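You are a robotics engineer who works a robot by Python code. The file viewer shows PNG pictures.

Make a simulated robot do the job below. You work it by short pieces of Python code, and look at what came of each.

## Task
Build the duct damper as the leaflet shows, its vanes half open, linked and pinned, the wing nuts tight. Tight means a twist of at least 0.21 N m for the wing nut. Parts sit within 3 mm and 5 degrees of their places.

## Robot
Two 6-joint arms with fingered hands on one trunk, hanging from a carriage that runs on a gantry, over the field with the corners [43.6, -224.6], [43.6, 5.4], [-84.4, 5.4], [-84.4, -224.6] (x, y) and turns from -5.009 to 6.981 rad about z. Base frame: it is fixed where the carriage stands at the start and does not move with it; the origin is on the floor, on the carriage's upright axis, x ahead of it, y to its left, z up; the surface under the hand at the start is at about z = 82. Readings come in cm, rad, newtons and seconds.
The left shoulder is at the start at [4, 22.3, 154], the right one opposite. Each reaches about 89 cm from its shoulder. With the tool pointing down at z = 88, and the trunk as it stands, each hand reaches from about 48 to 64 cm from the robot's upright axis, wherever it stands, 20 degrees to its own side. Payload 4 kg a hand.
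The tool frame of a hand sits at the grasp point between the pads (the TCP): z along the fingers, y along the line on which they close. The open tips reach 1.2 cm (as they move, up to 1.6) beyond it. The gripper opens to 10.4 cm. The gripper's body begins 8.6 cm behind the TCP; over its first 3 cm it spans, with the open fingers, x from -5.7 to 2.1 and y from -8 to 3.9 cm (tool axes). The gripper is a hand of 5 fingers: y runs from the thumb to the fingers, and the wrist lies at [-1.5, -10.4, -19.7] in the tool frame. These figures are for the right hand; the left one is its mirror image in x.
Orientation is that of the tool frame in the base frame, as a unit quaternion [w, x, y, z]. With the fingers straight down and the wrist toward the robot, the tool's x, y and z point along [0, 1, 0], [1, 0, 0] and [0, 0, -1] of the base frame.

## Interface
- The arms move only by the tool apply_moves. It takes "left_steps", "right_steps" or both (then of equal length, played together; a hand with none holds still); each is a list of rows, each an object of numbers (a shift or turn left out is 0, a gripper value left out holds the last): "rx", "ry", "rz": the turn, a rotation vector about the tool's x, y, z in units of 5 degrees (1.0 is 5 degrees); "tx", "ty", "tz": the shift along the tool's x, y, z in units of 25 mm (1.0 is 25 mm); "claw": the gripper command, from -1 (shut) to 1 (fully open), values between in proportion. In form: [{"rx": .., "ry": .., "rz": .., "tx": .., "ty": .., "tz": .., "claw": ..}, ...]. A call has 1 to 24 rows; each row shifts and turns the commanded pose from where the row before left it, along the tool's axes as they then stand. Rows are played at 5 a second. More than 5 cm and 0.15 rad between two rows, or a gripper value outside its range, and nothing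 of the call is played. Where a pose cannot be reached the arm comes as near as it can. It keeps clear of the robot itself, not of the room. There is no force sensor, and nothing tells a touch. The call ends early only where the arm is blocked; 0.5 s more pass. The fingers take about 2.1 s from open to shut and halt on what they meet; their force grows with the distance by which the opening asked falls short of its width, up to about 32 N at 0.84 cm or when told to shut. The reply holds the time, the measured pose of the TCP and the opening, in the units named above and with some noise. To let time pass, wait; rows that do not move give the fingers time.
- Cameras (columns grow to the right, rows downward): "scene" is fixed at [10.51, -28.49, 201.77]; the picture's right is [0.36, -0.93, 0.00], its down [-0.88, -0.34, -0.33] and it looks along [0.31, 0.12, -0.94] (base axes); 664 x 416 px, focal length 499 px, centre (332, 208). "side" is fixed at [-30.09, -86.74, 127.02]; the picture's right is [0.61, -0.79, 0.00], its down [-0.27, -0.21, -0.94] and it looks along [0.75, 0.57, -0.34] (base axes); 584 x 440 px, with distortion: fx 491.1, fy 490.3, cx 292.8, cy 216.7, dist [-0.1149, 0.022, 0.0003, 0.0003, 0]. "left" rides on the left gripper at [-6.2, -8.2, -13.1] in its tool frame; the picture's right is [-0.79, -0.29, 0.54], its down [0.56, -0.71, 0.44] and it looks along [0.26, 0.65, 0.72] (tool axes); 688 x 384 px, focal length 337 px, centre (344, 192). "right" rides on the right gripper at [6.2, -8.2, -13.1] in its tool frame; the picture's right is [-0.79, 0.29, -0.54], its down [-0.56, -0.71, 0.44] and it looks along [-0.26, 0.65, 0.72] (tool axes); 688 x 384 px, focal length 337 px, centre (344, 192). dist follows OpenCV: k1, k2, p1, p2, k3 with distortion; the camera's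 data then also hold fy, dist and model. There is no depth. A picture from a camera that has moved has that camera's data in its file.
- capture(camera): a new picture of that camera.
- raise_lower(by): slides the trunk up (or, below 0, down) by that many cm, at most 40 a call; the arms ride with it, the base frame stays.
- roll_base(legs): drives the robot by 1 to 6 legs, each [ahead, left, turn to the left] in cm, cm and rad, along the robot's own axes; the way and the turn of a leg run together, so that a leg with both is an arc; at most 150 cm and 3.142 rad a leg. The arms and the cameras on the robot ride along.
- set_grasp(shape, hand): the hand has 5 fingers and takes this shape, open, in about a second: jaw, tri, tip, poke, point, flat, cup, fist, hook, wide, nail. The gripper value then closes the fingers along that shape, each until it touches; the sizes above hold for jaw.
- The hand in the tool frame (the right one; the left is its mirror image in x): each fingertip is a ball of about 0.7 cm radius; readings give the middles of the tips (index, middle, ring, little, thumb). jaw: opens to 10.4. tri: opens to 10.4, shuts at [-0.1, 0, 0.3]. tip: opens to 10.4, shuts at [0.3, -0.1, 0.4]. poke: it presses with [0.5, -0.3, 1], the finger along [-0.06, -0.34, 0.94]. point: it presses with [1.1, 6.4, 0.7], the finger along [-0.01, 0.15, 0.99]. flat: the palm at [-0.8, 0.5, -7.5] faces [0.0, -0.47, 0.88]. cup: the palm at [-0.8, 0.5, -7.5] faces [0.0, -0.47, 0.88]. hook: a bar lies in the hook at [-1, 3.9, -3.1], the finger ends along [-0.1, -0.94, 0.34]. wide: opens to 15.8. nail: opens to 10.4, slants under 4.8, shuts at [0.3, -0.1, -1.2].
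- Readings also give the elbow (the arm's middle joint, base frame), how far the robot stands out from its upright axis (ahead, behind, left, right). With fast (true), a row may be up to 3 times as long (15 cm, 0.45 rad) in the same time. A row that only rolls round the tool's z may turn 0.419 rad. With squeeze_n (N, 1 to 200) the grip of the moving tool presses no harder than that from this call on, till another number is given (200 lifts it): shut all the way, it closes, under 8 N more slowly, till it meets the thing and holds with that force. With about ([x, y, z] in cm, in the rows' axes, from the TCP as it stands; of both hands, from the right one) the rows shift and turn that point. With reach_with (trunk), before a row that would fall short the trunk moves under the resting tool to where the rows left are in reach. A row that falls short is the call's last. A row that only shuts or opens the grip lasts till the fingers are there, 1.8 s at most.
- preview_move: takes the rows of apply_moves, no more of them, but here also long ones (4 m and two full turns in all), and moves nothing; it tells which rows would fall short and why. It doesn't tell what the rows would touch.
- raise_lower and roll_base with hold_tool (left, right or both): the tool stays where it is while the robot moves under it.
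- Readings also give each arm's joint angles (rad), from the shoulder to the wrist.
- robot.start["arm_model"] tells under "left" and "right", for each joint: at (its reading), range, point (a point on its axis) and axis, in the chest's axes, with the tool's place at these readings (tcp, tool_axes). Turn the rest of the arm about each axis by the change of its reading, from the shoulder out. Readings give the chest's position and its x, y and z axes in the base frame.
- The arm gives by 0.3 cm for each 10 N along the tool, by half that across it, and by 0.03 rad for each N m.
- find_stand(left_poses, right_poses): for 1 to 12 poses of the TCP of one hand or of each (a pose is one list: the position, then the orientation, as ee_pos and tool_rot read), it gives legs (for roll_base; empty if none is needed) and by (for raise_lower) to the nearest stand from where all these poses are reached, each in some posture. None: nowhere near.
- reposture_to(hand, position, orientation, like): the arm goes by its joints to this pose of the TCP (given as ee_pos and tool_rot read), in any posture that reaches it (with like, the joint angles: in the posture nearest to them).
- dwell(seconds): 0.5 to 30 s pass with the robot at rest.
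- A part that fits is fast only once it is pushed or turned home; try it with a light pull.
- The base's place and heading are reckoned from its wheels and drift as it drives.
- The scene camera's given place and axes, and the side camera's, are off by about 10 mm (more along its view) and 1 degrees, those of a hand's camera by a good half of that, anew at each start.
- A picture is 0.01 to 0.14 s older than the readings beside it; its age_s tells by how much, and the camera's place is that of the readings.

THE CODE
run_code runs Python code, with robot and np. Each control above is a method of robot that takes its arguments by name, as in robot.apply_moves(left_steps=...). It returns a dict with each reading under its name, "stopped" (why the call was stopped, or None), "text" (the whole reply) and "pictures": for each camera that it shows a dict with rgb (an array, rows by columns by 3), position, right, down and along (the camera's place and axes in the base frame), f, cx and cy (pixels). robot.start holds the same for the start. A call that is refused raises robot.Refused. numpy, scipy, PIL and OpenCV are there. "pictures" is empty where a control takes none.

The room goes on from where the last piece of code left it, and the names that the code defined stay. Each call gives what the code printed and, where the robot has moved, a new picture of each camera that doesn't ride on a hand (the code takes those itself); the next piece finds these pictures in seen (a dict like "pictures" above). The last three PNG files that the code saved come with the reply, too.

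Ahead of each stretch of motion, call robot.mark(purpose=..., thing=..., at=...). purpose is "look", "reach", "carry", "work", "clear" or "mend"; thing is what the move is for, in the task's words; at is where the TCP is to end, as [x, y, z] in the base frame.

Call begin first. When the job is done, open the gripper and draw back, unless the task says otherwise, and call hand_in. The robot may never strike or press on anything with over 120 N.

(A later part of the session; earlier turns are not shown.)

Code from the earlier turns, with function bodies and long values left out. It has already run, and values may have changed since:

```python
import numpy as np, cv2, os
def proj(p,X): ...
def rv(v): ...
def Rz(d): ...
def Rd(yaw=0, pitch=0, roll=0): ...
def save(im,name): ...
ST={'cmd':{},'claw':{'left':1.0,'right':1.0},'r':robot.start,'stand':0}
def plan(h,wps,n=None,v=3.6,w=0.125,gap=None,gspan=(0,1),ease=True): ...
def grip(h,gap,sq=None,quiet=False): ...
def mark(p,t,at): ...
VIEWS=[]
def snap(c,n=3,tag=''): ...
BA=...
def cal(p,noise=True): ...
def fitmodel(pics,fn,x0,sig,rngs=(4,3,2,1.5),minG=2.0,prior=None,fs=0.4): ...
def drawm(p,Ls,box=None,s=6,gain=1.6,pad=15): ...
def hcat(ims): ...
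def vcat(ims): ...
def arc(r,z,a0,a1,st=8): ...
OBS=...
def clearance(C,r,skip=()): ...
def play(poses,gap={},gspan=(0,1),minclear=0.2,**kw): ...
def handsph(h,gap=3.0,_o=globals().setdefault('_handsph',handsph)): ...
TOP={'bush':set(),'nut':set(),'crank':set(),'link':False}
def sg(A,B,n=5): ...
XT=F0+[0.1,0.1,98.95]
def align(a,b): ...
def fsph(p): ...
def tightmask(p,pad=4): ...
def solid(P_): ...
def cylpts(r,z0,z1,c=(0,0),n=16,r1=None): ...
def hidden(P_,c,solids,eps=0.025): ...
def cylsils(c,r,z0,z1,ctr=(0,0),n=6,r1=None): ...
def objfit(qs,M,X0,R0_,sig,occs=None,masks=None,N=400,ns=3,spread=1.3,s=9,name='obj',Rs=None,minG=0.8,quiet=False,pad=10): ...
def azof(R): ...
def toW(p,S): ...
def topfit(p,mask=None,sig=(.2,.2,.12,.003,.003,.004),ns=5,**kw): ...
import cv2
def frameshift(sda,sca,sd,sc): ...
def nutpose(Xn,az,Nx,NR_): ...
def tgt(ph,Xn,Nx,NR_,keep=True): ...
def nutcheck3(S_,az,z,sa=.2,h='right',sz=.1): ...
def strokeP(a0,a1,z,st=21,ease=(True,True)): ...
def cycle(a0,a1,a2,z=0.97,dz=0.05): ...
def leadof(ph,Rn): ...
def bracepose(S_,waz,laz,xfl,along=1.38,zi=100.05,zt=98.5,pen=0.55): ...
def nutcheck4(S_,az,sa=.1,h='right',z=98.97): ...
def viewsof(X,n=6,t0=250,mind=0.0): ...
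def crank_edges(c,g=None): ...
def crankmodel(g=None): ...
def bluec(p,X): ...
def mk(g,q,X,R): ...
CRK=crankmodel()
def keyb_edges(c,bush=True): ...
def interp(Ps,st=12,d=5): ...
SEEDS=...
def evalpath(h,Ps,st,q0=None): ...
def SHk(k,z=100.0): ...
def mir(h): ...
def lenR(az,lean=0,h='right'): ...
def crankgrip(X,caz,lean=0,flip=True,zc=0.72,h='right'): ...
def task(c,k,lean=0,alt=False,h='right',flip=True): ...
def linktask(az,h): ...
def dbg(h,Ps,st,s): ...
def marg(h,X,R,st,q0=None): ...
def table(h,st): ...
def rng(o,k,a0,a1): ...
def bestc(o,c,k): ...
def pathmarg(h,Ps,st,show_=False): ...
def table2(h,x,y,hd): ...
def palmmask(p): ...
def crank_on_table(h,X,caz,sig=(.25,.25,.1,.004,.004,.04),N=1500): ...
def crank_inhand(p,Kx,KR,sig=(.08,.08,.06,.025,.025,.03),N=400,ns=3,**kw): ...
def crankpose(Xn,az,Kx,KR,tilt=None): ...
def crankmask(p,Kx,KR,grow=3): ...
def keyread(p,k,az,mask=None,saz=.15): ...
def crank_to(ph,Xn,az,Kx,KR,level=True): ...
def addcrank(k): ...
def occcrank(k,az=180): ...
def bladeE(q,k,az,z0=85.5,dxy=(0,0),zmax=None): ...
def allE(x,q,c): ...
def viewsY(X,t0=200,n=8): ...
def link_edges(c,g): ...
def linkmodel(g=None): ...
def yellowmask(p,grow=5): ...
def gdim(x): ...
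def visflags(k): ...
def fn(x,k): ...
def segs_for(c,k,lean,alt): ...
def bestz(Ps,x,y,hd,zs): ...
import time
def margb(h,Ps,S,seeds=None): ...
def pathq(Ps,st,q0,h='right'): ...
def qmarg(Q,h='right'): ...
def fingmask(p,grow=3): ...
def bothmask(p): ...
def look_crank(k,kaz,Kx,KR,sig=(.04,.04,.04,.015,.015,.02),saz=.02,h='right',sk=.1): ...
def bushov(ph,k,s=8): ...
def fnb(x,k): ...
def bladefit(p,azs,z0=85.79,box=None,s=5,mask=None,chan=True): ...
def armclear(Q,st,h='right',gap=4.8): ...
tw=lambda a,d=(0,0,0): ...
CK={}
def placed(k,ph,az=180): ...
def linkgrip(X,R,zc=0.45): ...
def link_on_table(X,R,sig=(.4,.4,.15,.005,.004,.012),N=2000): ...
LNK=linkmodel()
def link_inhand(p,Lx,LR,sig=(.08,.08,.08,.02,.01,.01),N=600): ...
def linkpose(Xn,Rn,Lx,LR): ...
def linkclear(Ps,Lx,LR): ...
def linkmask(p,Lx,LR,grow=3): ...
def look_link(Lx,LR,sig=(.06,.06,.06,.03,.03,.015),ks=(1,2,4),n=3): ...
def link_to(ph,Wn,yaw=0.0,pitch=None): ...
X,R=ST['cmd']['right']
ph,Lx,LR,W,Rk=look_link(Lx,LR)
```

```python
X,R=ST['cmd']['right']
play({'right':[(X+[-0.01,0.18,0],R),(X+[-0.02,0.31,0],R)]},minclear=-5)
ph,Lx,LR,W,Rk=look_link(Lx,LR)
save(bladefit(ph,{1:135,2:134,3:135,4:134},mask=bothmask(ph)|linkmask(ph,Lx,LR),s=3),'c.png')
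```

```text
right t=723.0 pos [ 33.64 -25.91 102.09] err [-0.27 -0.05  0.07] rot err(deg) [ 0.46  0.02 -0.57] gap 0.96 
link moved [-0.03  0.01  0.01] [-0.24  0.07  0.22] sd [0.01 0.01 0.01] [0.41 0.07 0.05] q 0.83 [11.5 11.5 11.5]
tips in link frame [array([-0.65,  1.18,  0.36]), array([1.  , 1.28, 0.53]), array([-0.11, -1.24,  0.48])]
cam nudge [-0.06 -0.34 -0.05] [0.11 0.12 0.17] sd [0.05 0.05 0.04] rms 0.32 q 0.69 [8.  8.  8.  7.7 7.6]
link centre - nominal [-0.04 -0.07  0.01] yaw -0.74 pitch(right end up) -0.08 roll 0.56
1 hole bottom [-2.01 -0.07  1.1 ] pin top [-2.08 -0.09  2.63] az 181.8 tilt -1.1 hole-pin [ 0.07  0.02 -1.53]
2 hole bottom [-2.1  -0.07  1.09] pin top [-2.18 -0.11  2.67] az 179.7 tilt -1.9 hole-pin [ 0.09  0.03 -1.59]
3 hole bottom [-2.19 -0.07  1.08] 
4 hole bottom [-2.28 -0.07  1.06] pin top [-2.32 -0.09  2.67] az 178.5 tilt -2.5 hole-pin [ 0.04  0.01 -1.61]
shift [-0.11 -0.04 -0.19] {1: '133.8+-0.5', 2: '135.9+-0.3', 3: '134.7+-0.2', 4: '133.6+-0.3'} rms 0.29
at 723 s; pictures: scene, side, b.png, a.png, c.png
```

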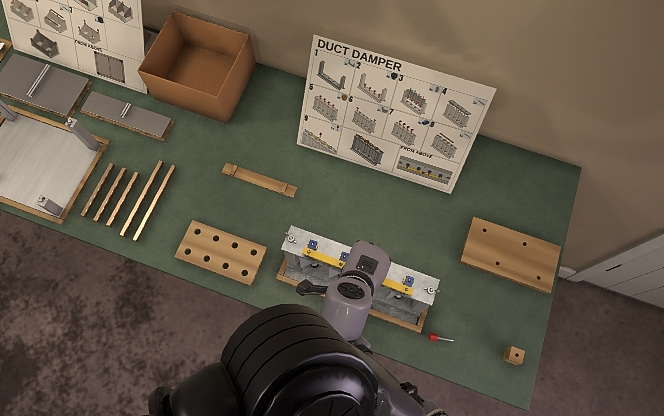

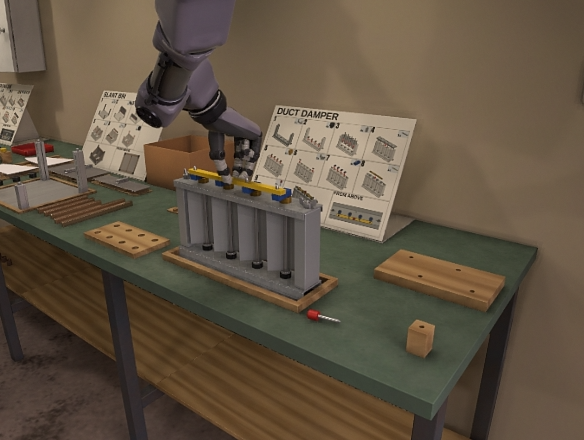

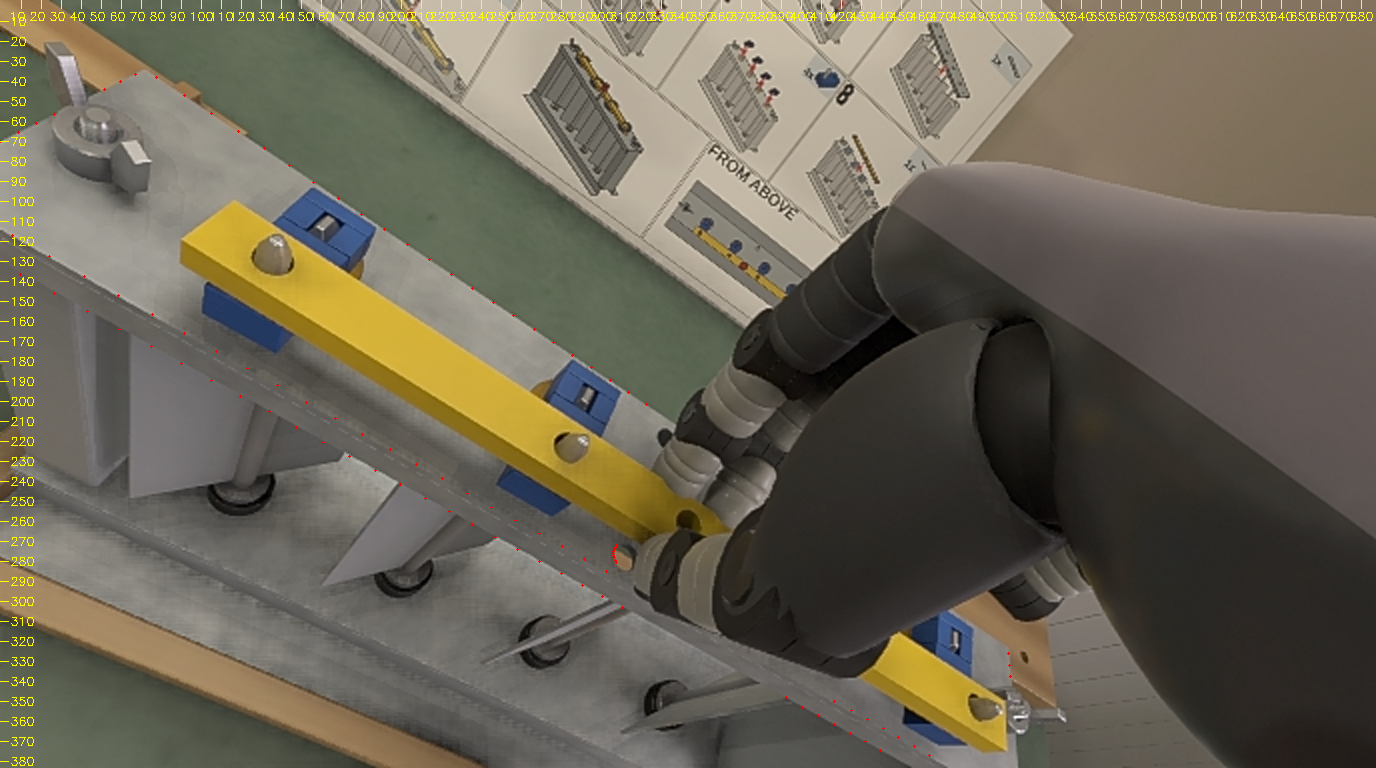

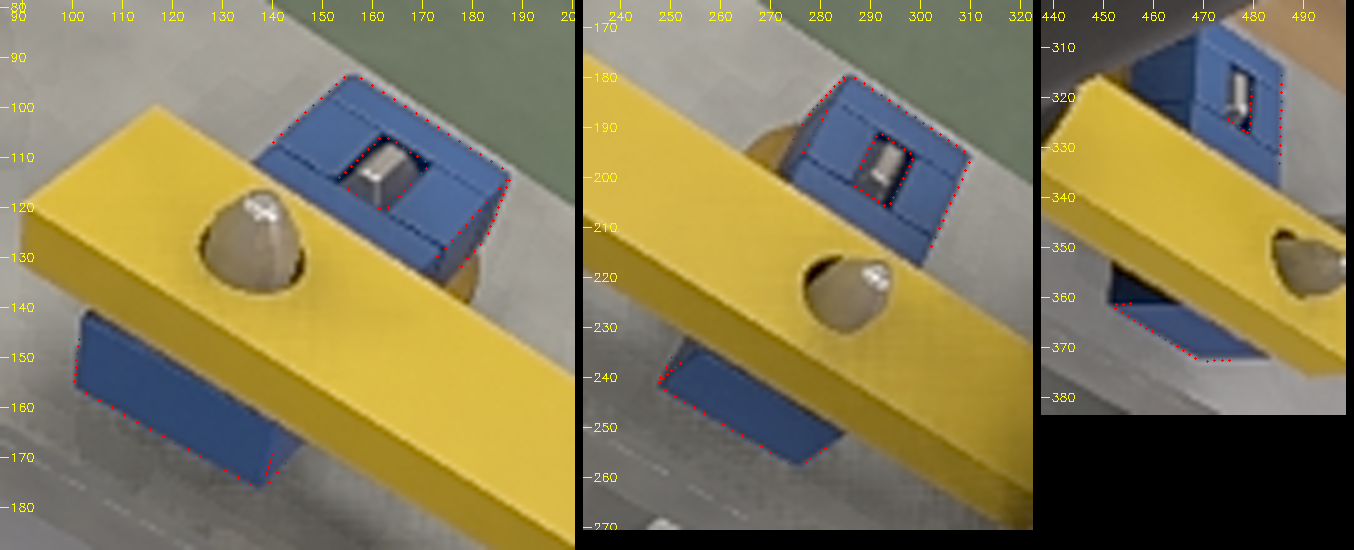

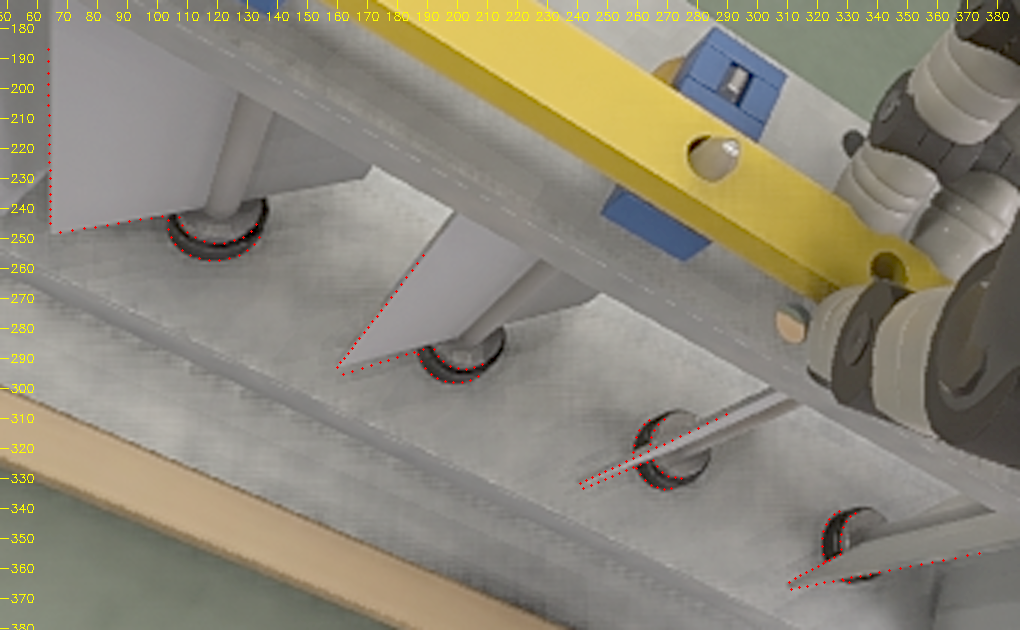

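```python
X,R=ST['cmd']['right'];mark('clear','yellow link',X+[0,0,5])
grip('right',3.4,10)
play({'right':plan('right',[(X+[0,0,5.5],R)],v=2.2)},minclear=-5)
OBS['link']=(32.45,34.05,-37.8,-14.1,101,101.95)
TOP['occ']=list(TOP['occ'])+[np.array([XT[0]-2.2,XT[1]+y,101.5,0.85]) for y in np.arange(-11.4,11.5,0.76)]
def survey(h='right',ks=(1,2,3,4),n=4,sig=(.25,.25,.15,.004,.004,.005),**kw):
    global XLk,RLk
    ph=snap(h,n);im2=topfit(ph,bothmask(ph),sig=sig,ns=8,**kw);q=cal(ph);oc=toW(ph,fsph(ph)+[0,0,0,0.1]);pm=palmmask(ph)&tightmask(ph,2)
    pins=np.array([np.r_[XLk+RLk@[x,0,z],0.36] for x in(-10.5,-3.5,3.5,10.5) for z in(0.8,1.1,1.4)])
    XLk,RLk,im=objfit([q],LNK,XLk,RLk,(.1,.1,.08,.04,.005,.008),occs=[np.vstack([oc,pins])],masks=[pm],N=1000,ns=3,name='link',s=3,quiet=True)
    print('link centre - nominal',XLk-[XT[0]-2.1,XT[1],101.12],'yaw %.2f pitch %.2f roll %.2f'%(azof(RLk)+90,np.degrees(RLk[2,0]),np.degrees(RLk[2,1])))
    lo=np.array([np.r_[XLk+RLk@[x,y,z],0.42] for x in np.arange(-11.6,11.7,0.3) for y in(-.4,0,.4) for z in(0.3,0.5)]);ims=[]
    for k in ks:
        try:
            X,R,i3=objfit([q],CRK,*CK[k],(.05,.05,.04,.015,.025,.03),occs=[np.vstack([oc,lo])],masks=[pm],N=600,ns=3,pad=10,s=5,quiet=True);ims.append(i3)
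            print('crank',k,(X-SHk(k,100.05)).round(2),'az %.1f tilt %.1f side %.1f'%(azof(R)%360,np.degrees(R[0,2]),np.degrees(R[1,2])));CK[k]=(X,R)
        except ValueError: print(k,'hidden')
    save(im2,'b.png');save(vcat([im,hcat(ims)]) if ims else im,'a.png');return ph
XLk,RLk=W.copy(),Rk.copy()
ph=survey(ks=(1,2,4))
```

```text
right t=724.7 pos [ 33.62 -25.89 102.07] err [-0.29 -0.03  0.05] rot err(deg) [ 0.46  0.03 -0.49] gap 3.33 
tips [[0.77, 2.36, 0.37], [-0.96, 2.48, 0.39], [-2.57, -0.77, -5.6], [-4.14, -0.99, -6.23], [-0.04, -2.49, 0.3]]
right t=726.1 pos [ 33.6  -25.92 107.48] err [-0.31 -0.06 -0.04] rot err(deg) [ 0.46  0.03 -0.49] gap 3.3 
cam nudge [-0.    0.02 -0.2 ] [0.02 0.33 0.2 ] sd [0.06 0.08 0.04] rms 0.29 q 0.76 [8.7 8.7 8.7 8.7 8.7]
link centre - nominal [-0.13  0.04 -0.06] yaw -0.35 pitch 0.06 roll 1.12
crank 1 [0.03 0.03 0.02] az 181.1 tilt -3.6 side 0.0
crank 2 [-0.   -0.06  0.07] az 178.7 tilt -3.7 side -0.1
crank 4 [-0.04 -0.13  0.1 ] az 178.0 tilt -5.2 side 0.5
at 726 s; pictures: scene, side, b.png, a.png
```

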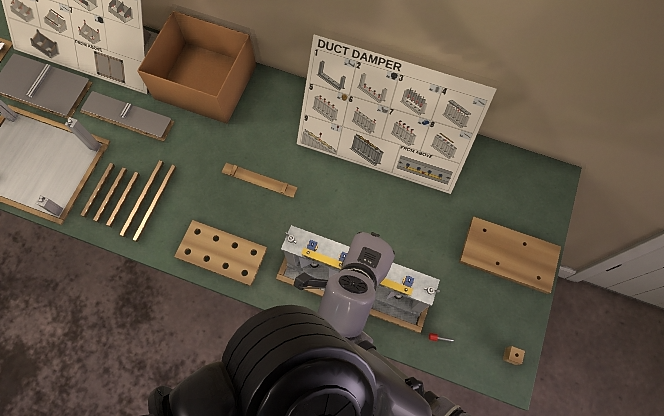

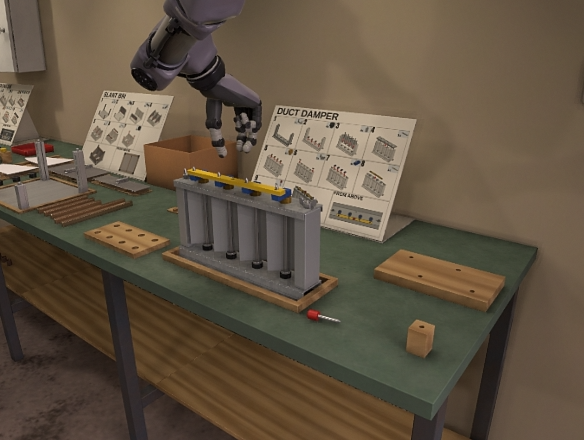

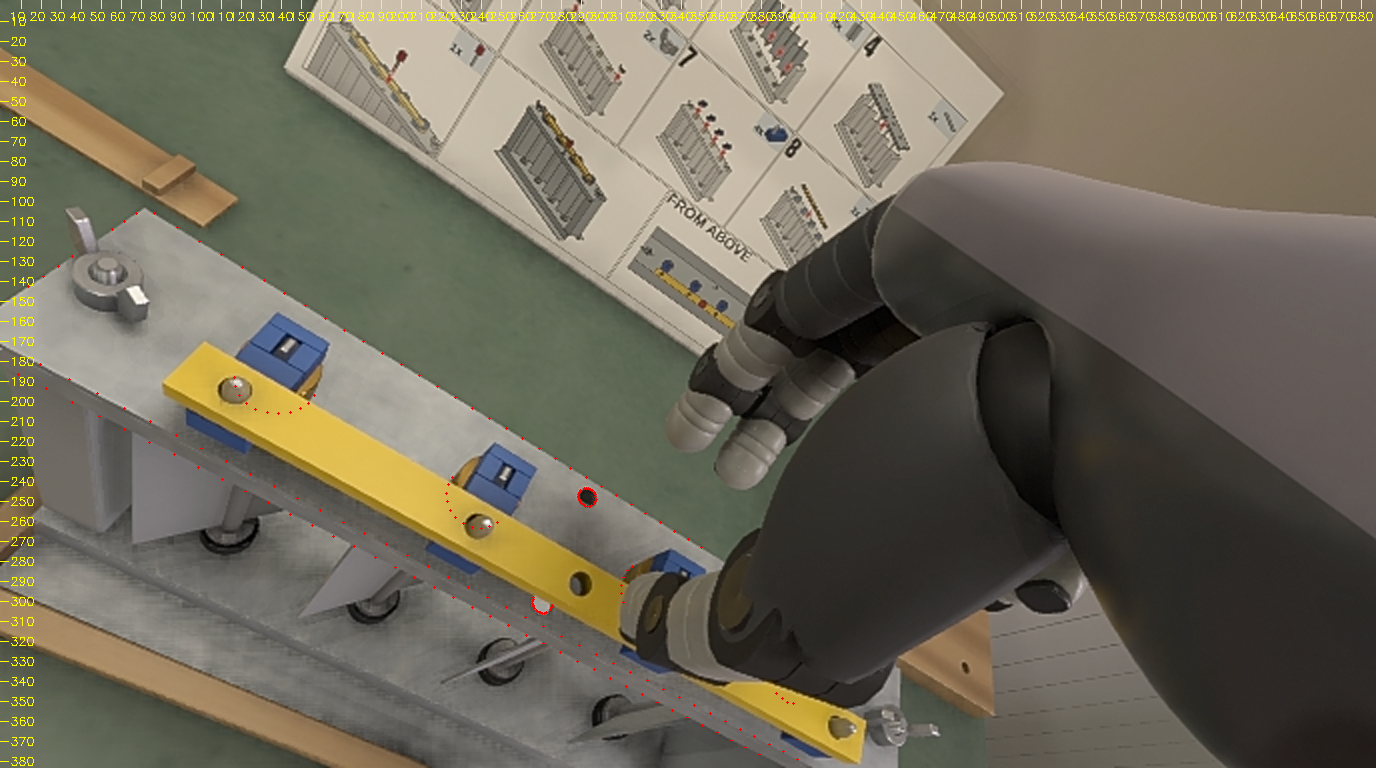

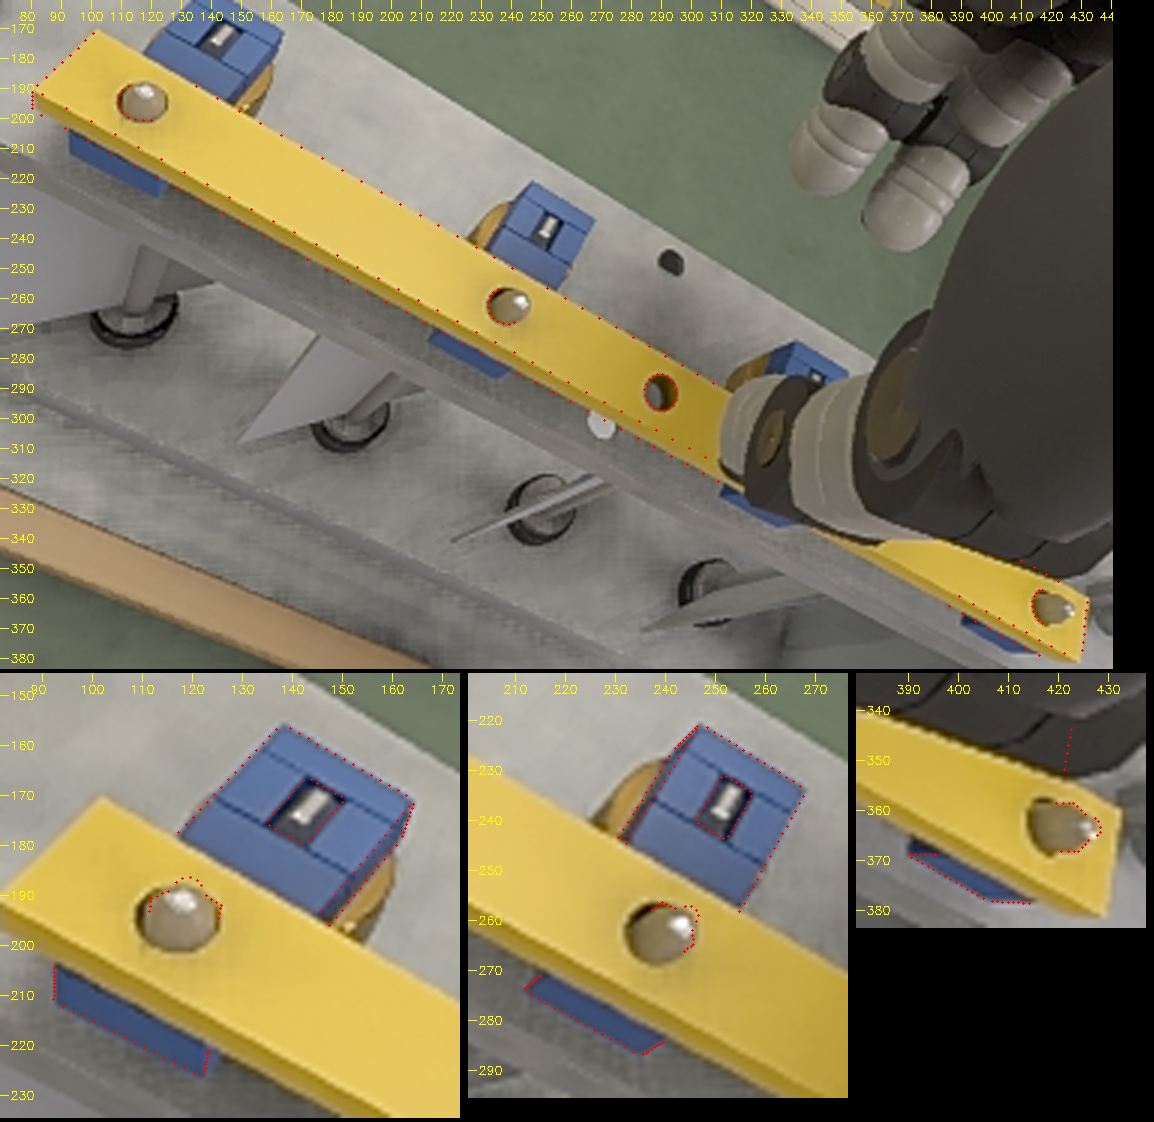

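```python
def viewsR(X,t0=0,n=8):
    out=[]
    for p in VIEWS:
        if p['cam'] not in('left','right') or p['t']<t0: continue
        q=cal(p);v=np.array(X)-q['position']
        if v@q['along']<5: continue
        u=proj(q,np.array(X,float))
        if not(20<u[0]<668 and 20<u[1]<364): continue
        pa=p['rgb'][int(u[1])-14:int(u[1])+14,int(u[0])-14:int(u[0])+14].astype(int);re=((pa[...,0]>2.2*pa[...,1])&(pa[...,0]>60)).sum()
        if re>25: out.append((round(v@q['along'],1),p['id'],p['cam'],round(p['t']),p['id'] in BA['view'],(v/np.linalg.norm(v)).round(2),re))
    out.sort(key=lambda r:r[0]);sel=[]
    for o in out:
        if all(o[5]@s[5]<np.cos(np.radians(8)) for s in sel): sel.append(o)
    return sel[:n]
S=viewsR([29.3,-47,82.8]);ims=[]
for s in S: print(s)
for s in S[:6]:
    q=cal(VIEWS[s[1]]);ims.append(drawm(q,[np.linspace([29.15,-46,82.8],[30.1,-51.8,82.2],3)],None,5,1.2,16))
save(hcat(ims[:3]),'l1.png');save(hcat(ims[3:]),'l2.png')
```

```text
(np.float64(12.0), 70, 'left', 92, True, array([ 0.27, -0.32, -0.91]), np.int64(784))
(np.float64(13.6), 56, 'left', 68, True, array([ 0.39, -0.49, -0.78]), np.int64(784))
(np.float64(21.9), 102, 'right', 152, False, array([ 0.08,  0.8 , -0.6 ]), np.int64(547))
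(np.float64(22.3), 101, 'right', 149, True, array([-0.06,  0.86, -0.5 ]), np.int64(454))
(np.float64(23.3), 241, 'right', 411, True, array([-0.06,  0.15, -0.99]), np.int64(633))
(np.float64(24.2), 61, 'left', 79, False, array([ 0.19, -0.94, -0.29]), np.int64(328))
(np.float64(25.1), 258, 'right', 453, True, array([ 0.2 ,  0.09, -0.98]), np.int64(554))
(np.float64(30.9), 312, 'right', 500, True, array([-0.13, -0.47, -0.87]), np.int64(259))
at 726 s; pictures: l1.png, l2.png
```

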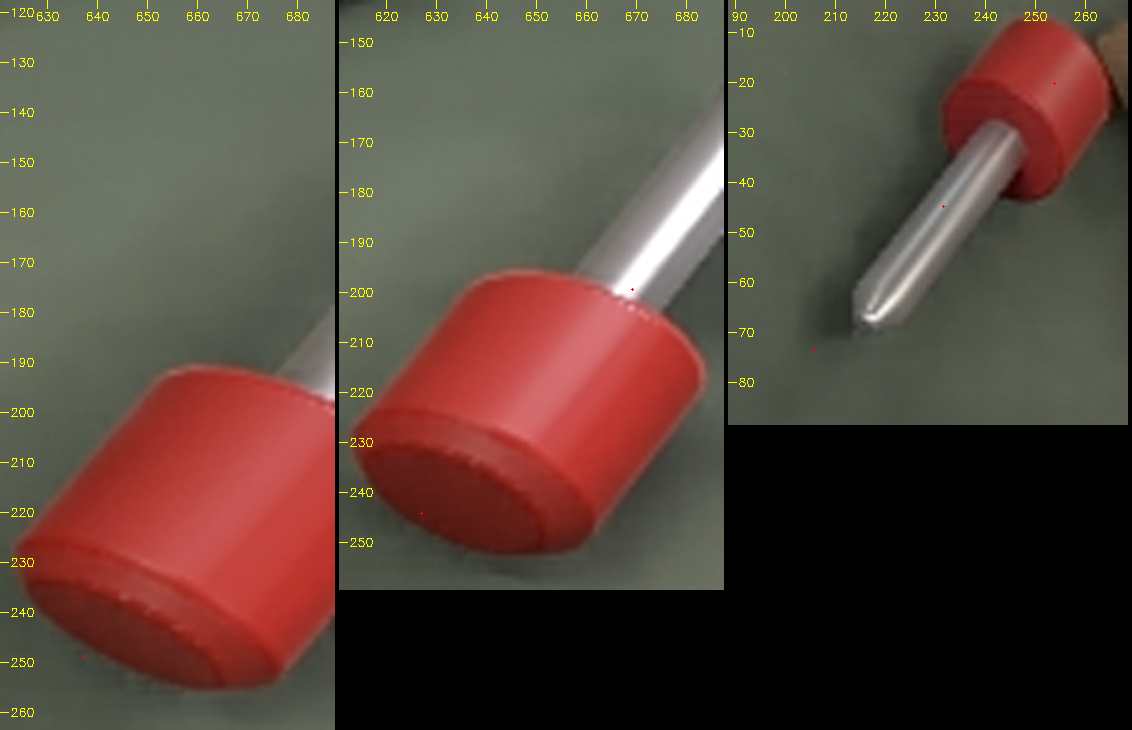

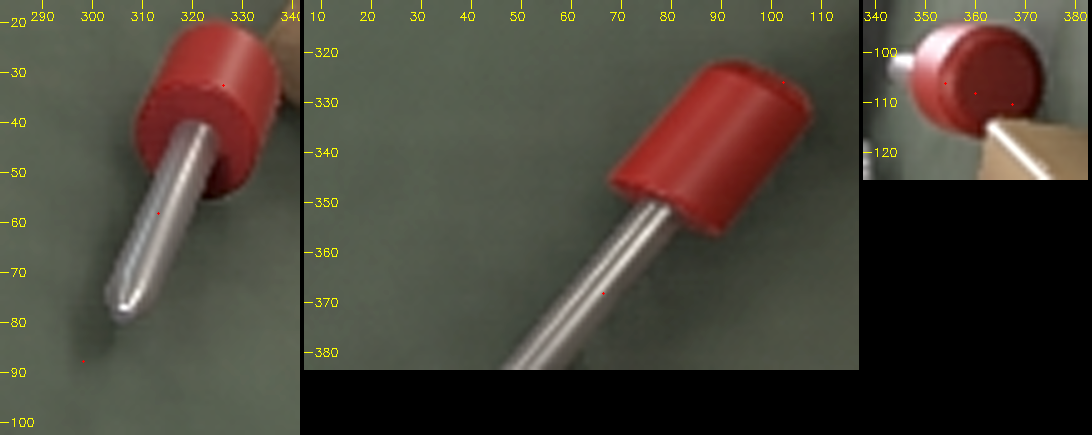

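```python
src='''
PD=dict(R=0.8,H=2.0,ch=0.2,r=0.29,Ls=3.4,Lt=3.9,rt=0.12)
def pin_edges(c,g,t=None):
    R,H,ch,r,Ls,Lt,rt=[g[k] for k in('R','H','ch','r','Ls','Lt','rt')];t=np.degrees(np.arctan2(c[1],c[0]));d=np.hypot(c[0],c[1]);E=[]
    for rad,z0,z1,n in((R,0.1,H-ch-.1,12),(r,-0.15,-Ls+.1,22)):
        a=np.degrees(np.arccos(min(0.99,rad/max(d,1e-6))))
        for s in(1,-1): u=np.array([np.cos(np.radians(t+s*a)),np.sin(np.radians(t+s*a)),0])*rad;E.append(sg(u+[0,0,z0],u+[0,0,z1],n))
    E+=cylsils(c,r,-Ls-.08,-Lt+.06,n=4,r1=rt)
    E+=[arc(R,0,t-180,t+170,12),arc(R-ch,H,t-180,t+170,15),arc(R,H-ch,t-180,t+170,12),arc(rt,-Lt,t-180,t+170,30)]
    return E
def pinmodel(g=None):
    g=dict(g or PD);k=0.985
    return dict(edges=lambda c:pin_edges(c,g),solids=[solid(np.vstack([cylpts(g['R']*k,0.01,g['H']-g['ch'],n=24),cylpts((g['R']-g['ch'])*k,g['H']-.02,g['H']-.01,n=24)])),solid(np.vstack([cylpts(g['r']*.95,-g['Ls'],0),cylpts(g['rt']*.9,-g['Lt']+.01,-g['Lt']+.02)]))],c=np.array([0,0,0.0]))
'''
open('lib26.py','a').write(src);exec(src);PIN=pinmodel()
ax=np.array([-0.16,0.98,0.1]);ax/=np.linalg.norm(ax);RP=align(np.array([0,0,1.]),ax);XP=np.array([29.45,-47.8,82.9])
ids=[70,56,102,101,241,258,312];qs=[cal(VIEWS[i]) for i in ids]
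PL=[objfit([q],PIN,XP,RP,(.3,.3,.2,.05,.05,.05),N=3000,ns=4,name='pin%d'%i,s=5,pad=14) for i,q in zip(ids,qs)]
save(hcat([p[2] for p in PL[:4]]),'l1.png');save(hcat([p[2] for p in PL[4:]]),'l2.png')
```

```text
pin70 moved [ 0.04 -0.46 -0.14] [-4.66 -0.95  1.26] sd [0.03 0.03 0.09] [0.73 2.74 0.41] q 0.78 [10.4 10.4 10.4 10.2]
pin56 moved [ 0.01 -0.38 -0.11] [-4.55 -0.87  2.07] sd [0.03 0.04 0.07] [0.75 2.78 0.32] q 0.75 [10.  10.  10.   9.9]
pin102 moved [-0.06  0.05 -0.03] [-5.99 -1.08  0.4 ] sd [0.01 0.11 0.08] [0.71 2.74 0.29] q 0.65 [11.3 11.3 11.3 11.3]
pin101 moved [-0.04  0.21 -0.08] [-8.44 -1.64  0.37] sd [0.01 0.13 0.07] [0.6  2.75 0.18] q 0.83 [11.3 11.3 11.3 11.3]
pin241 moved [-0.1  -0.11 -0.54] [ 2.95 -0.42  2.03] sd [0.01 0.03 0.16] [1.07 2.79 0.62] q 0.48 [10.   9.7  9.6  9.5]
pin258 moved [-0.1 -0.3 -0.3] [-4.27 -0.56  1.81] sd [0.04 0.01 0.16] [0.99 2.81 0.68] q 0.54 [10.   9.9  9.9  9.9]
pin312 moved [-0.3  -0.31 -0.21] [-0.22 -0.04  1.11] sd [0.03 0.09 0.16] [0.84 2.79 0.42] q 0.46 [8.8 8.8 8.8 8.7]
at 726 s; pictures: l1.png, l2.png
```

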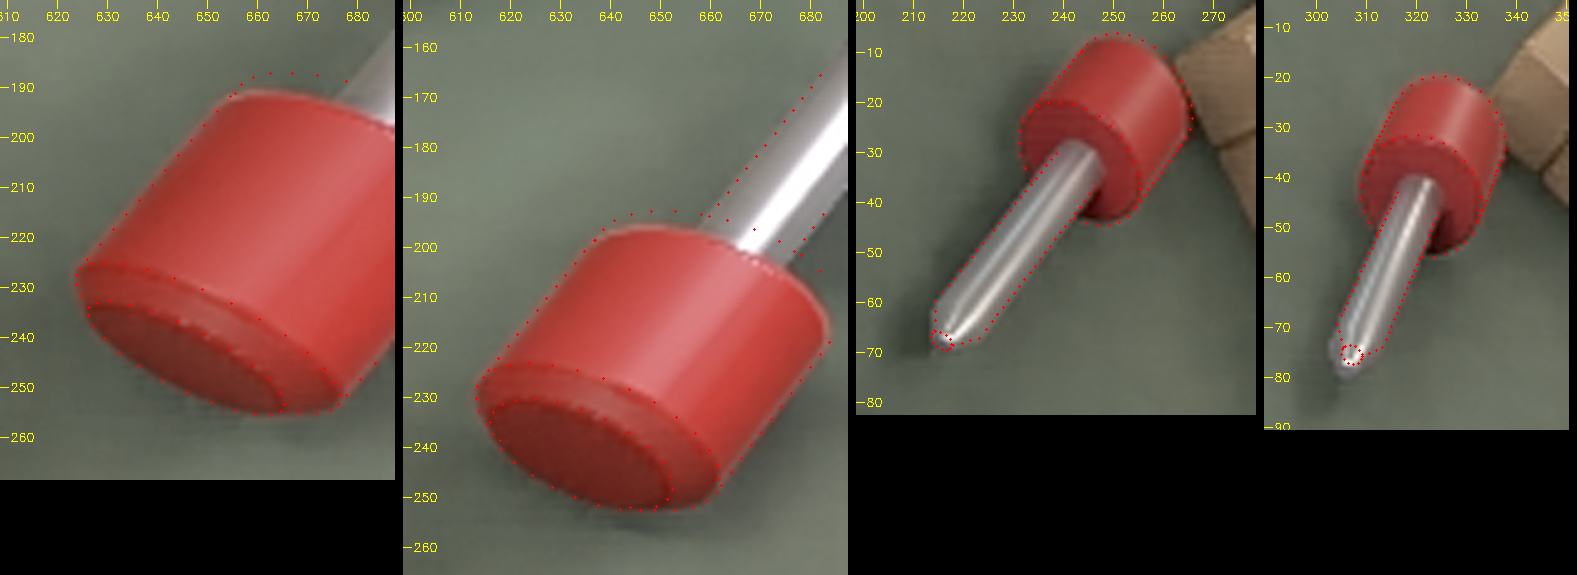

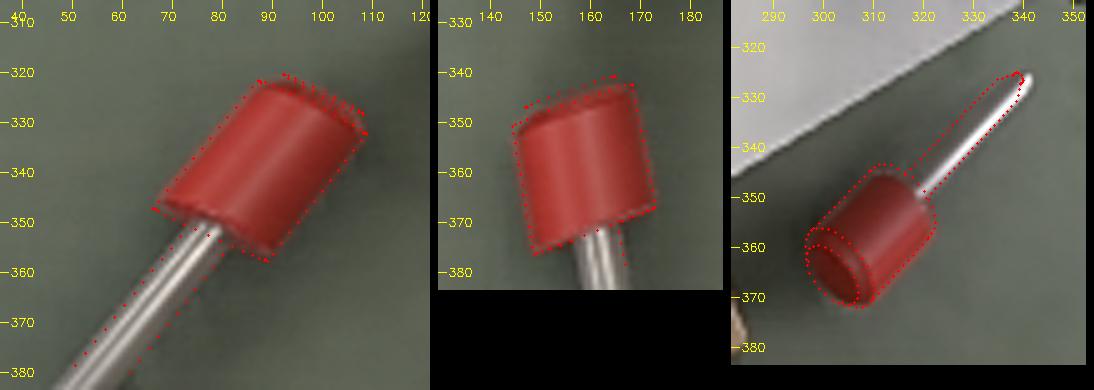

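```python
keys=['R','H','ch','r','Ls','Lt'];PD.update(R=0.76,H=1.8,r=0.27,Ls=3.6,Lt=4.1);PIN=pinmodel()
ax=np.array([-0.185,0.98,0.0]);RP=align(np.array([0,0,1.]),ax/np.linalg.norm(ax));XP=np.array([29.4,-47.9,82.9])
for it in range(2):
    PL=[objfit([q],PIN,XP,RP,(.25,.25,.12,.01,.01,.02),N=2000,ns=3,quiet=True) for q in qs]
    def vf(k):
        X,R,_=PL[k];q=qs[k];c=R.T@(q['position']-X);out=[]
        for L in pin_edges(c,PD):
            ok=~hidden(L,c,PIN['solids']);uv=proj(q,L@R.T+X);out.append(ok&(uv[:,0]>3)&(uv[:,0]<684)&(uv[:,1]>3)&(uv[:,1]<380))
        return c,out
    VF=[vf(k) for k in range(len(qs))]
    def fn(x,k):
        X,R,_=PL[k];y=x[6+6*k:12+6*k];R2=rv(y[3:])@R;g=dict(PD);g.update({kk:PD[kk]+x[i] for i,kk in enumerate(keys)})
        return [L[o]@R2.T+X+y[:3] for L,o in zip(pin_edges(VF[k][0],g),VF[k][1]) if o.sum()>=3]
    x,sd,e=fitmodel(qs,fn,np.zeros(6+6*len(qs)),[.05,.15,.05,.04,.2,.2]+[.15,.15,.06,.008,.008,.02]*len(qs),rngs=(3,2,1.5),minG=1.2)
    ims=[drawm(qs[k],fn(x,k),None,5,1.2,10) for k in range(len(qs))]
    PD.update({kk:round(PD[kk]+x[i],3) for i,kk in enumerate(keys)});PIN=pinmodel();print(PD,sd[:6],e)
for k in range(len(qs)): X,R,_=PL[k];y=x[6+6*k:12+6*k];print(ids[k],X+y[:3],(rv(y[3:])@R)[:,2].round(3))
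save(hcat(ims[:4]),'l1.png');save(hcat(ims[4:]),'l2.png')
```

```text
{'R': np.float64(0.776), 'H': np.float64(1.785), 'ch': np.float64(0.192), 'r': np.float64(0.226), 'Ls': np.float64(3.446), 'Lt': np.float64(3.951), 'rt': 0.12} [0.   0.01 0.   0.   0.07 0.04] 0.33364985272507935
{'R': np.float64(0.779), 'H': np.float64(1.789), 'ch': np.float64(0.193), 'r': np.float64(0.211), 'Ls': np.float64(3.461), 'Lt': np.float64(3.891), 'rt': 0.12} [0.   0.01 0.   0.   0.07 0.03] 0.3274367588912218
70 [ 29.38 -47.96  83.05] [-0.19  0.98  0.01]
56 [ 29.32 -47.86  82.99] [-0.2   0.98  0.02]
102 [ 29.32 -47.95  83.06] [-0.16  0.99  0.  ]
101 [ 29.41 -47.97  83.05] [-0.16  0.99  0.  ]
241 [ 29.35 -47.88  82.84] [-0.19  0.98  0.  ]
258 [ 29.29 -48.1   82.92] [-0.19  0.98  0.  ]
312 [ 29.11 -47.97  82.83] [-0.19  0.98  0.01]
at 726 s; pictures: l1.png, l2.png
```

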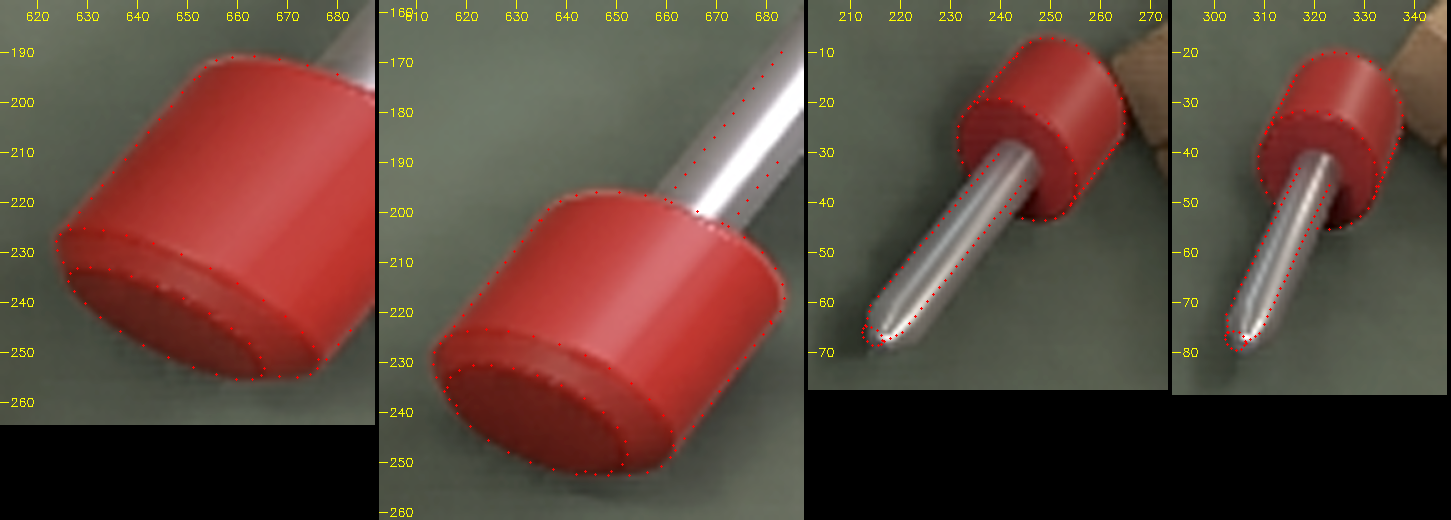

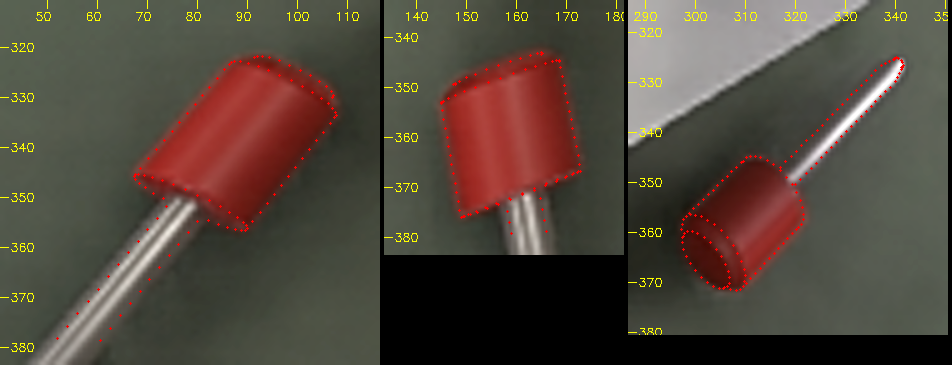

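```python
PD.update(R=0.785,H=1.8,ch=0.19,r=0.285,Ls=3.45,Lt=3.95);PIN=pinmodel()
XP=np.array([29.33,-47.95,82.94]);paz=100.8;RP=align(np.array([0,0,1.]),Rz(paz)@[1,0,0])
print([ (p['cam'],round(p['t']),p['tips'][[0,4]].tolist()) for p in VIEWS if 'tips' in p and abs(p['tips'][1][2])>4 and 1.0<p['tips'][0][1]<1.7][-6:])
CIp,CTp=np.array([0.64,1.25,0.43]),np.array([0.0,-1.4,0.3])
def pinR(az,lean,h): return Rz(az)@rv([np.radians(lean),0,0])@Rz(-90)@Rd(90)@align((CIp-CTp)*mir(h),[0,1,0])
def pinchpose(C,az,lean,h='left'): R=pinR(az,lean,h);return (np.array(C,float)-R@((CIp+CTp)/2*mir(h)),R)
def tipsph(h,gap):
    S=handsph('right',gap);S[4:8]=[(-1.0,-0.4,-5.1,.75),(-1.0,0.8,-3.6,.9),(-1.1,2.6,-3.7,1.05),(-1.25,2.8,-6,1.0)]
    if h=='left': S[:,0]*=-1
    return S
def tipclear(h,wps,gap,n=4,skip=()):
    S=tipsph(h,gap);C=np.array([S[:,:3]@R.T+X for X,R in (interp(wps,2,0.2) if len(wps)>1 else wps)]);D,names=clearance(C,S[:,3]);D[:,list(skip)]=9
    m=D.min(0);o=np.argsort(m.min(1))[:n];return [(int(i),float(round(m[i].min(),2)),names[m[i].argmin()]) for i in o]
Cp=XP+RP@[0,0,0.95]
for lam in(10,15,20,25,30):
    print(lam,tipclear('left',[pinchpose(Cp,paz-90,-lam)],3.0,5,(0,8)))
Cs=np.array([33.25,-25.96,101.9+0.95])
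for az in(-100,-90,-75,-60,-45,-30,0):
    print(az,tipclear('left',[pinchpose(Cs,az,68)],1.3,4))
```

```text
[('right', 580, [[0.68, 1.3, 0.42], [-0.01, -1.48, 0.33]]), ('right', 583, [[0.68, 1.3, 0.42], [-0.61, -1.54, 0.31]]), ('right', 584, [[0.68, 1.3, 0.42], [-0.11, -1.07, 0.19]]), ('right', 587, [[0.53, 1.24, 0.43], [0.03, -1.35, 0.29]]), ('right', 591, [[0.72, 1.18, 0.24], [-0.7, -1.19, 0.2]]), ('right', 603, [[0.75, 1.63, 0.4], [-0.55, -0.98, 0.01]])]
10 [(1, 1.23, 'nest'), (7, 1.59, 'postR'), (9, 1.65, 'table'), (6, 1.72, 'postR'), (21, 1.72, 'postR')]
15 [(1, 1.07, 'nest'), (21, 1.51, 'postR'), (7, 1.59, 'postR'), (25, 1.6, 'nest'), (6, 1.63, 'postR')]
20 [(1, 0.91, 'nest'), (25, 1.17, 'nest'), (3, 1.31, 'postR'), (2, 1.35, 'postR'), (26, 1.46, 'nest')]
25 [(25, 0.73, 'nest'), (1, 0.75, 'nest'), (26, 0.91, 'nest'), (3, 1.06, 'postR'), (2, 1.08, 'postR')]
30 [(25, 0.27, 'nest'), (26, 0.38, 'nest'), (1, 0.58, 'nest'), (2, 0.83, 'postR'), (6, 0.92, 'nest')]
-100 [(0, 0.09, 'link'), (8, 0.16, 'link'), (9, 0.35, 'P2'), (1, 1.3, 'link')]
-90 [(0, 0.09, 'link'), (8, 0.16, 'link'), (9, 0.69, 'link'), (1, 0.99, 'P3')]
-75 [(0, 0.09, 'link'), (8, 0.16, 'link'), (1, 0.32, 'P3'), (9, 1.03, 'link')]
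-60 [(1, -0.05, 'P3'), (0, 0.09, 'link'), (8, 0.16, 'link'), (9, 1.31, 'link')]
-45 [(1, -0.05, 'P3'), (0, 0.12, 'link'), (8, 0.17, 'link'), (2, 1.04, 'P3')]
-30 [(0, 0.21, 'link'), (8, 0.22, 'link'), (1, 0.37, 'P3'), (2, 1.04, 'P3')]
0 [(8, 0.3, 'link'), (0, 0.35, 'link'), (9, 1.04, 'link'), (1, 1.5, 'link')]
at 726 s; pictures: none, as the robot has not moved
```

```python
exec(open('lib26.py').read().split('def margb')[1].split('def fingmask')[0].replace("sg_=1 if h=='right' else -1","sg_=1").join(['def margb','']))
zs=[130,135,140,145,150,155,160]
G_=[(x,y,hd) for x in(-35,-28,-21,-14,-7,0) for y in(-80,-70,-60,-50,-40,-30,-20) for hd in(-60,-45,-30,-15,0,15,30,45)]
S=[(x,y,z,hd) for x,y,hd in G_ for z in zs]
SEG={'pick':[pinchpose(Cp,paz-90,-20),pinchpose(Cp+[0,0,4],paz-90,-20)]}
for az in(-90,-75,-20,0): SEG['p%d'%az]=[pinchpose(Cs+[0,0,5],az,70),pinchpose(Cs,az,70)]
seedsL=SEEDS+[np.array([0.0,0.5,0,1.6,-1.5,-1.0,2.0]),np.array([0.0,0.5,0,1.6,1.5,-1.0,1.0])]
t0=time.time();MQ={k:margb('left',v,S,seedsL) for k,v in SEG.items()};print(time.time()-t0)
M={k:v[0].reshape(len(G_),len(zs)) for k,v in MQ.items()};mx={k:v.max(1) for k,v in M.items()}
for key in['p-90','p-75','p-20','p0']:
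    sc=np.minimum(mx['pick'],mx[key]);print(key)
    for i in np.argsort(-sc)[:4]:
        a,b=M['pick'][i].argmax(),M[key][i].argmax();print(' ',G_[i],'%.2f'%sc[i],zs[a],np.degrees(MQ['pick'][1][i*len(zs)+a,0]).round(0),zs[b],np.degrees(MQ[key][1][i*len(zs)+b,0]).round(0))
```

```text
23.52100658416748
p-90
  (-28, -80, 0) 0.47 130 [ 12.  13.   0.  91.  13. -63.  32.] 130 [  23.   60.    0.   70.  128.  -59. -138.]
  (-35, -30, -60) 0.42 135 [ -1.  16.   0.  89. -19. -69.  98.] 160 [ -35.   45.    0.   68. -123.  -41.  115.]
  (-28, -30, -60) 0.42 135 [ -7.   8.   0.  97. -27. -72.  98.] 160 [ -42.   40.    0.   77. -119.  -44.  106.]
  (-14, -80, 15) 0.38 145 [  4.  -1.   0.  77.  13. -44.  10.] 130 [  18.   55.    0.   88.  125.  -60. -132.]
p-75
  (-35, -20, -60) 0.50 130 [ 15.   8.   0.  81. -26. -76.  93.] 140 [-35.  51.   0. 112. -53. -54.  43.]
  (-28, -30, -60) 0.49 135 [ -7.   8.   0.  97. -27. -72.  98.] 160 [ -38.   31.    0.   80. -102.  -46.   85.]
  (-35, -80, 0) 0.47 130 [ 25.  10.   0.  72.  12. -59.  28.] 135 [  28.   46.    0.   68.  107.  -44. -132.]
  (-35, -30, -60) 0.43 135 [ -1.  16.   0.  89. -19. -69.  98.] 160 [ -32.   37.    0.   72. -102.  -42.   92.]
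p-20
  (-35, -50, -45) 0.69 135 [-11.  24.   0.  97.  -9. -60.  90.] 150 [-16.  32.   0.  85. -56. -72.  42.]
  (-35, -60, -30) 0.67 135 [ -3.  20.   0.  92.  -3. -56.  69.] 140 [ -9.  36.   0.  96. -48. -64.  24.]
  (-28, -50, -45) 0.63 140 [-18.  15.   0.  96. -20. -53.  93.] 155 [-22.  24.   0.  85. -66. -72.  49.]
  (-35, -70, -30) 0.62 130 [-16.  43.   0. 101.  13. -53.  81.] 140 [-25.  57.   0.  93. -37. -63.  46.]
p0
  (-35, -70, -15) 0.69 130 [  9.  17.   0.  91.   6. -62.  48.] 130 [ 24.  22.   0.  82. -54. -67.   2.]
  (-35, -60, -30) 0.67 135 [ -3.  20.   0.  92.  -3. -56.  69.] 145 [  7.  24.   0.  75. -60. -74.  29.]
  (-35, -80, -15) 0.66 130 [  5.  32.   0.  88.  22. -55.  48.] 130 [ 20.  35.   0.  78. -42. -62.   7.]
  (-28, -70, -15) 0.66 135 [ -3.  15.   0.  96.   3. -55.  52.] 135 [  9.  23.   0.  93. -55. -70.   7.]
at 726 s; pictures: none, as the robot has not moved
```

```python
out=[]
for p in VIEWS:
    if p['cam'] not in('left','right'): continue
    q=cal(p)
    for Xs in([-30,-86.7,127.],[-30,-86.7,60.],[-30,-86.7,0.]):
        v=np.array(Xs)-q['position']
        if v@q['along']<20: continue
        u=proj(q,np.array(Xs))
        if 15<u[0]<673 and 15<u[1]<369 and not tightmask(p,3)[int(u[1]),int(u[0])]: out.append((Xs[2],p['id'],u.round()))
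print(len(out),[o for o in out if o[0]==127][:20],[o for o in out if o[0]==0][:12])
sel=[o for o in out if o[0]==127][::3][:2]+[o for o in out if o[0]==0][::5][:2];ims=[]
for o in sel:
    q=cal(VIEWS[o[1]]);im=q['rgb'].copy()
    for z in range(0,130,9):
        Xs=np.array([-30,-86.7,z])
        if (Xs-q['position'])@q['along']>5: u=proj(q,Xs);cv2.circle(im,(int(u[0]),int(u[1])),2,(255,0,0),-1)
    ims.append(im)
save(vcat([hcat(ims[:2]),hcat(ims[2:])]) if len(ims)>2 else hcat(ims),'l1.png')
```

```text
34 [] [(0.0, 157, array([124.,  60.])), (0.0, 158, array([128.,  48.])), (0.0, 159, array([128.,  48.])), (0.0, 160, array([104., 107.])), (0.0, 162, array([111., 106.])), (0.0, 164, array([111., 106.])), (0.0, 166, array([114., 106.])), (0.0, 168, array([114., 105.])), (0.0, 170, array([111., 104.])), (0.0, 173, array([112., 104.])), (0.0, 174, array([110., 112.])), (0.0, 179, array([ 51., 134.]))]
at 726 s; pictures: l1.png
```

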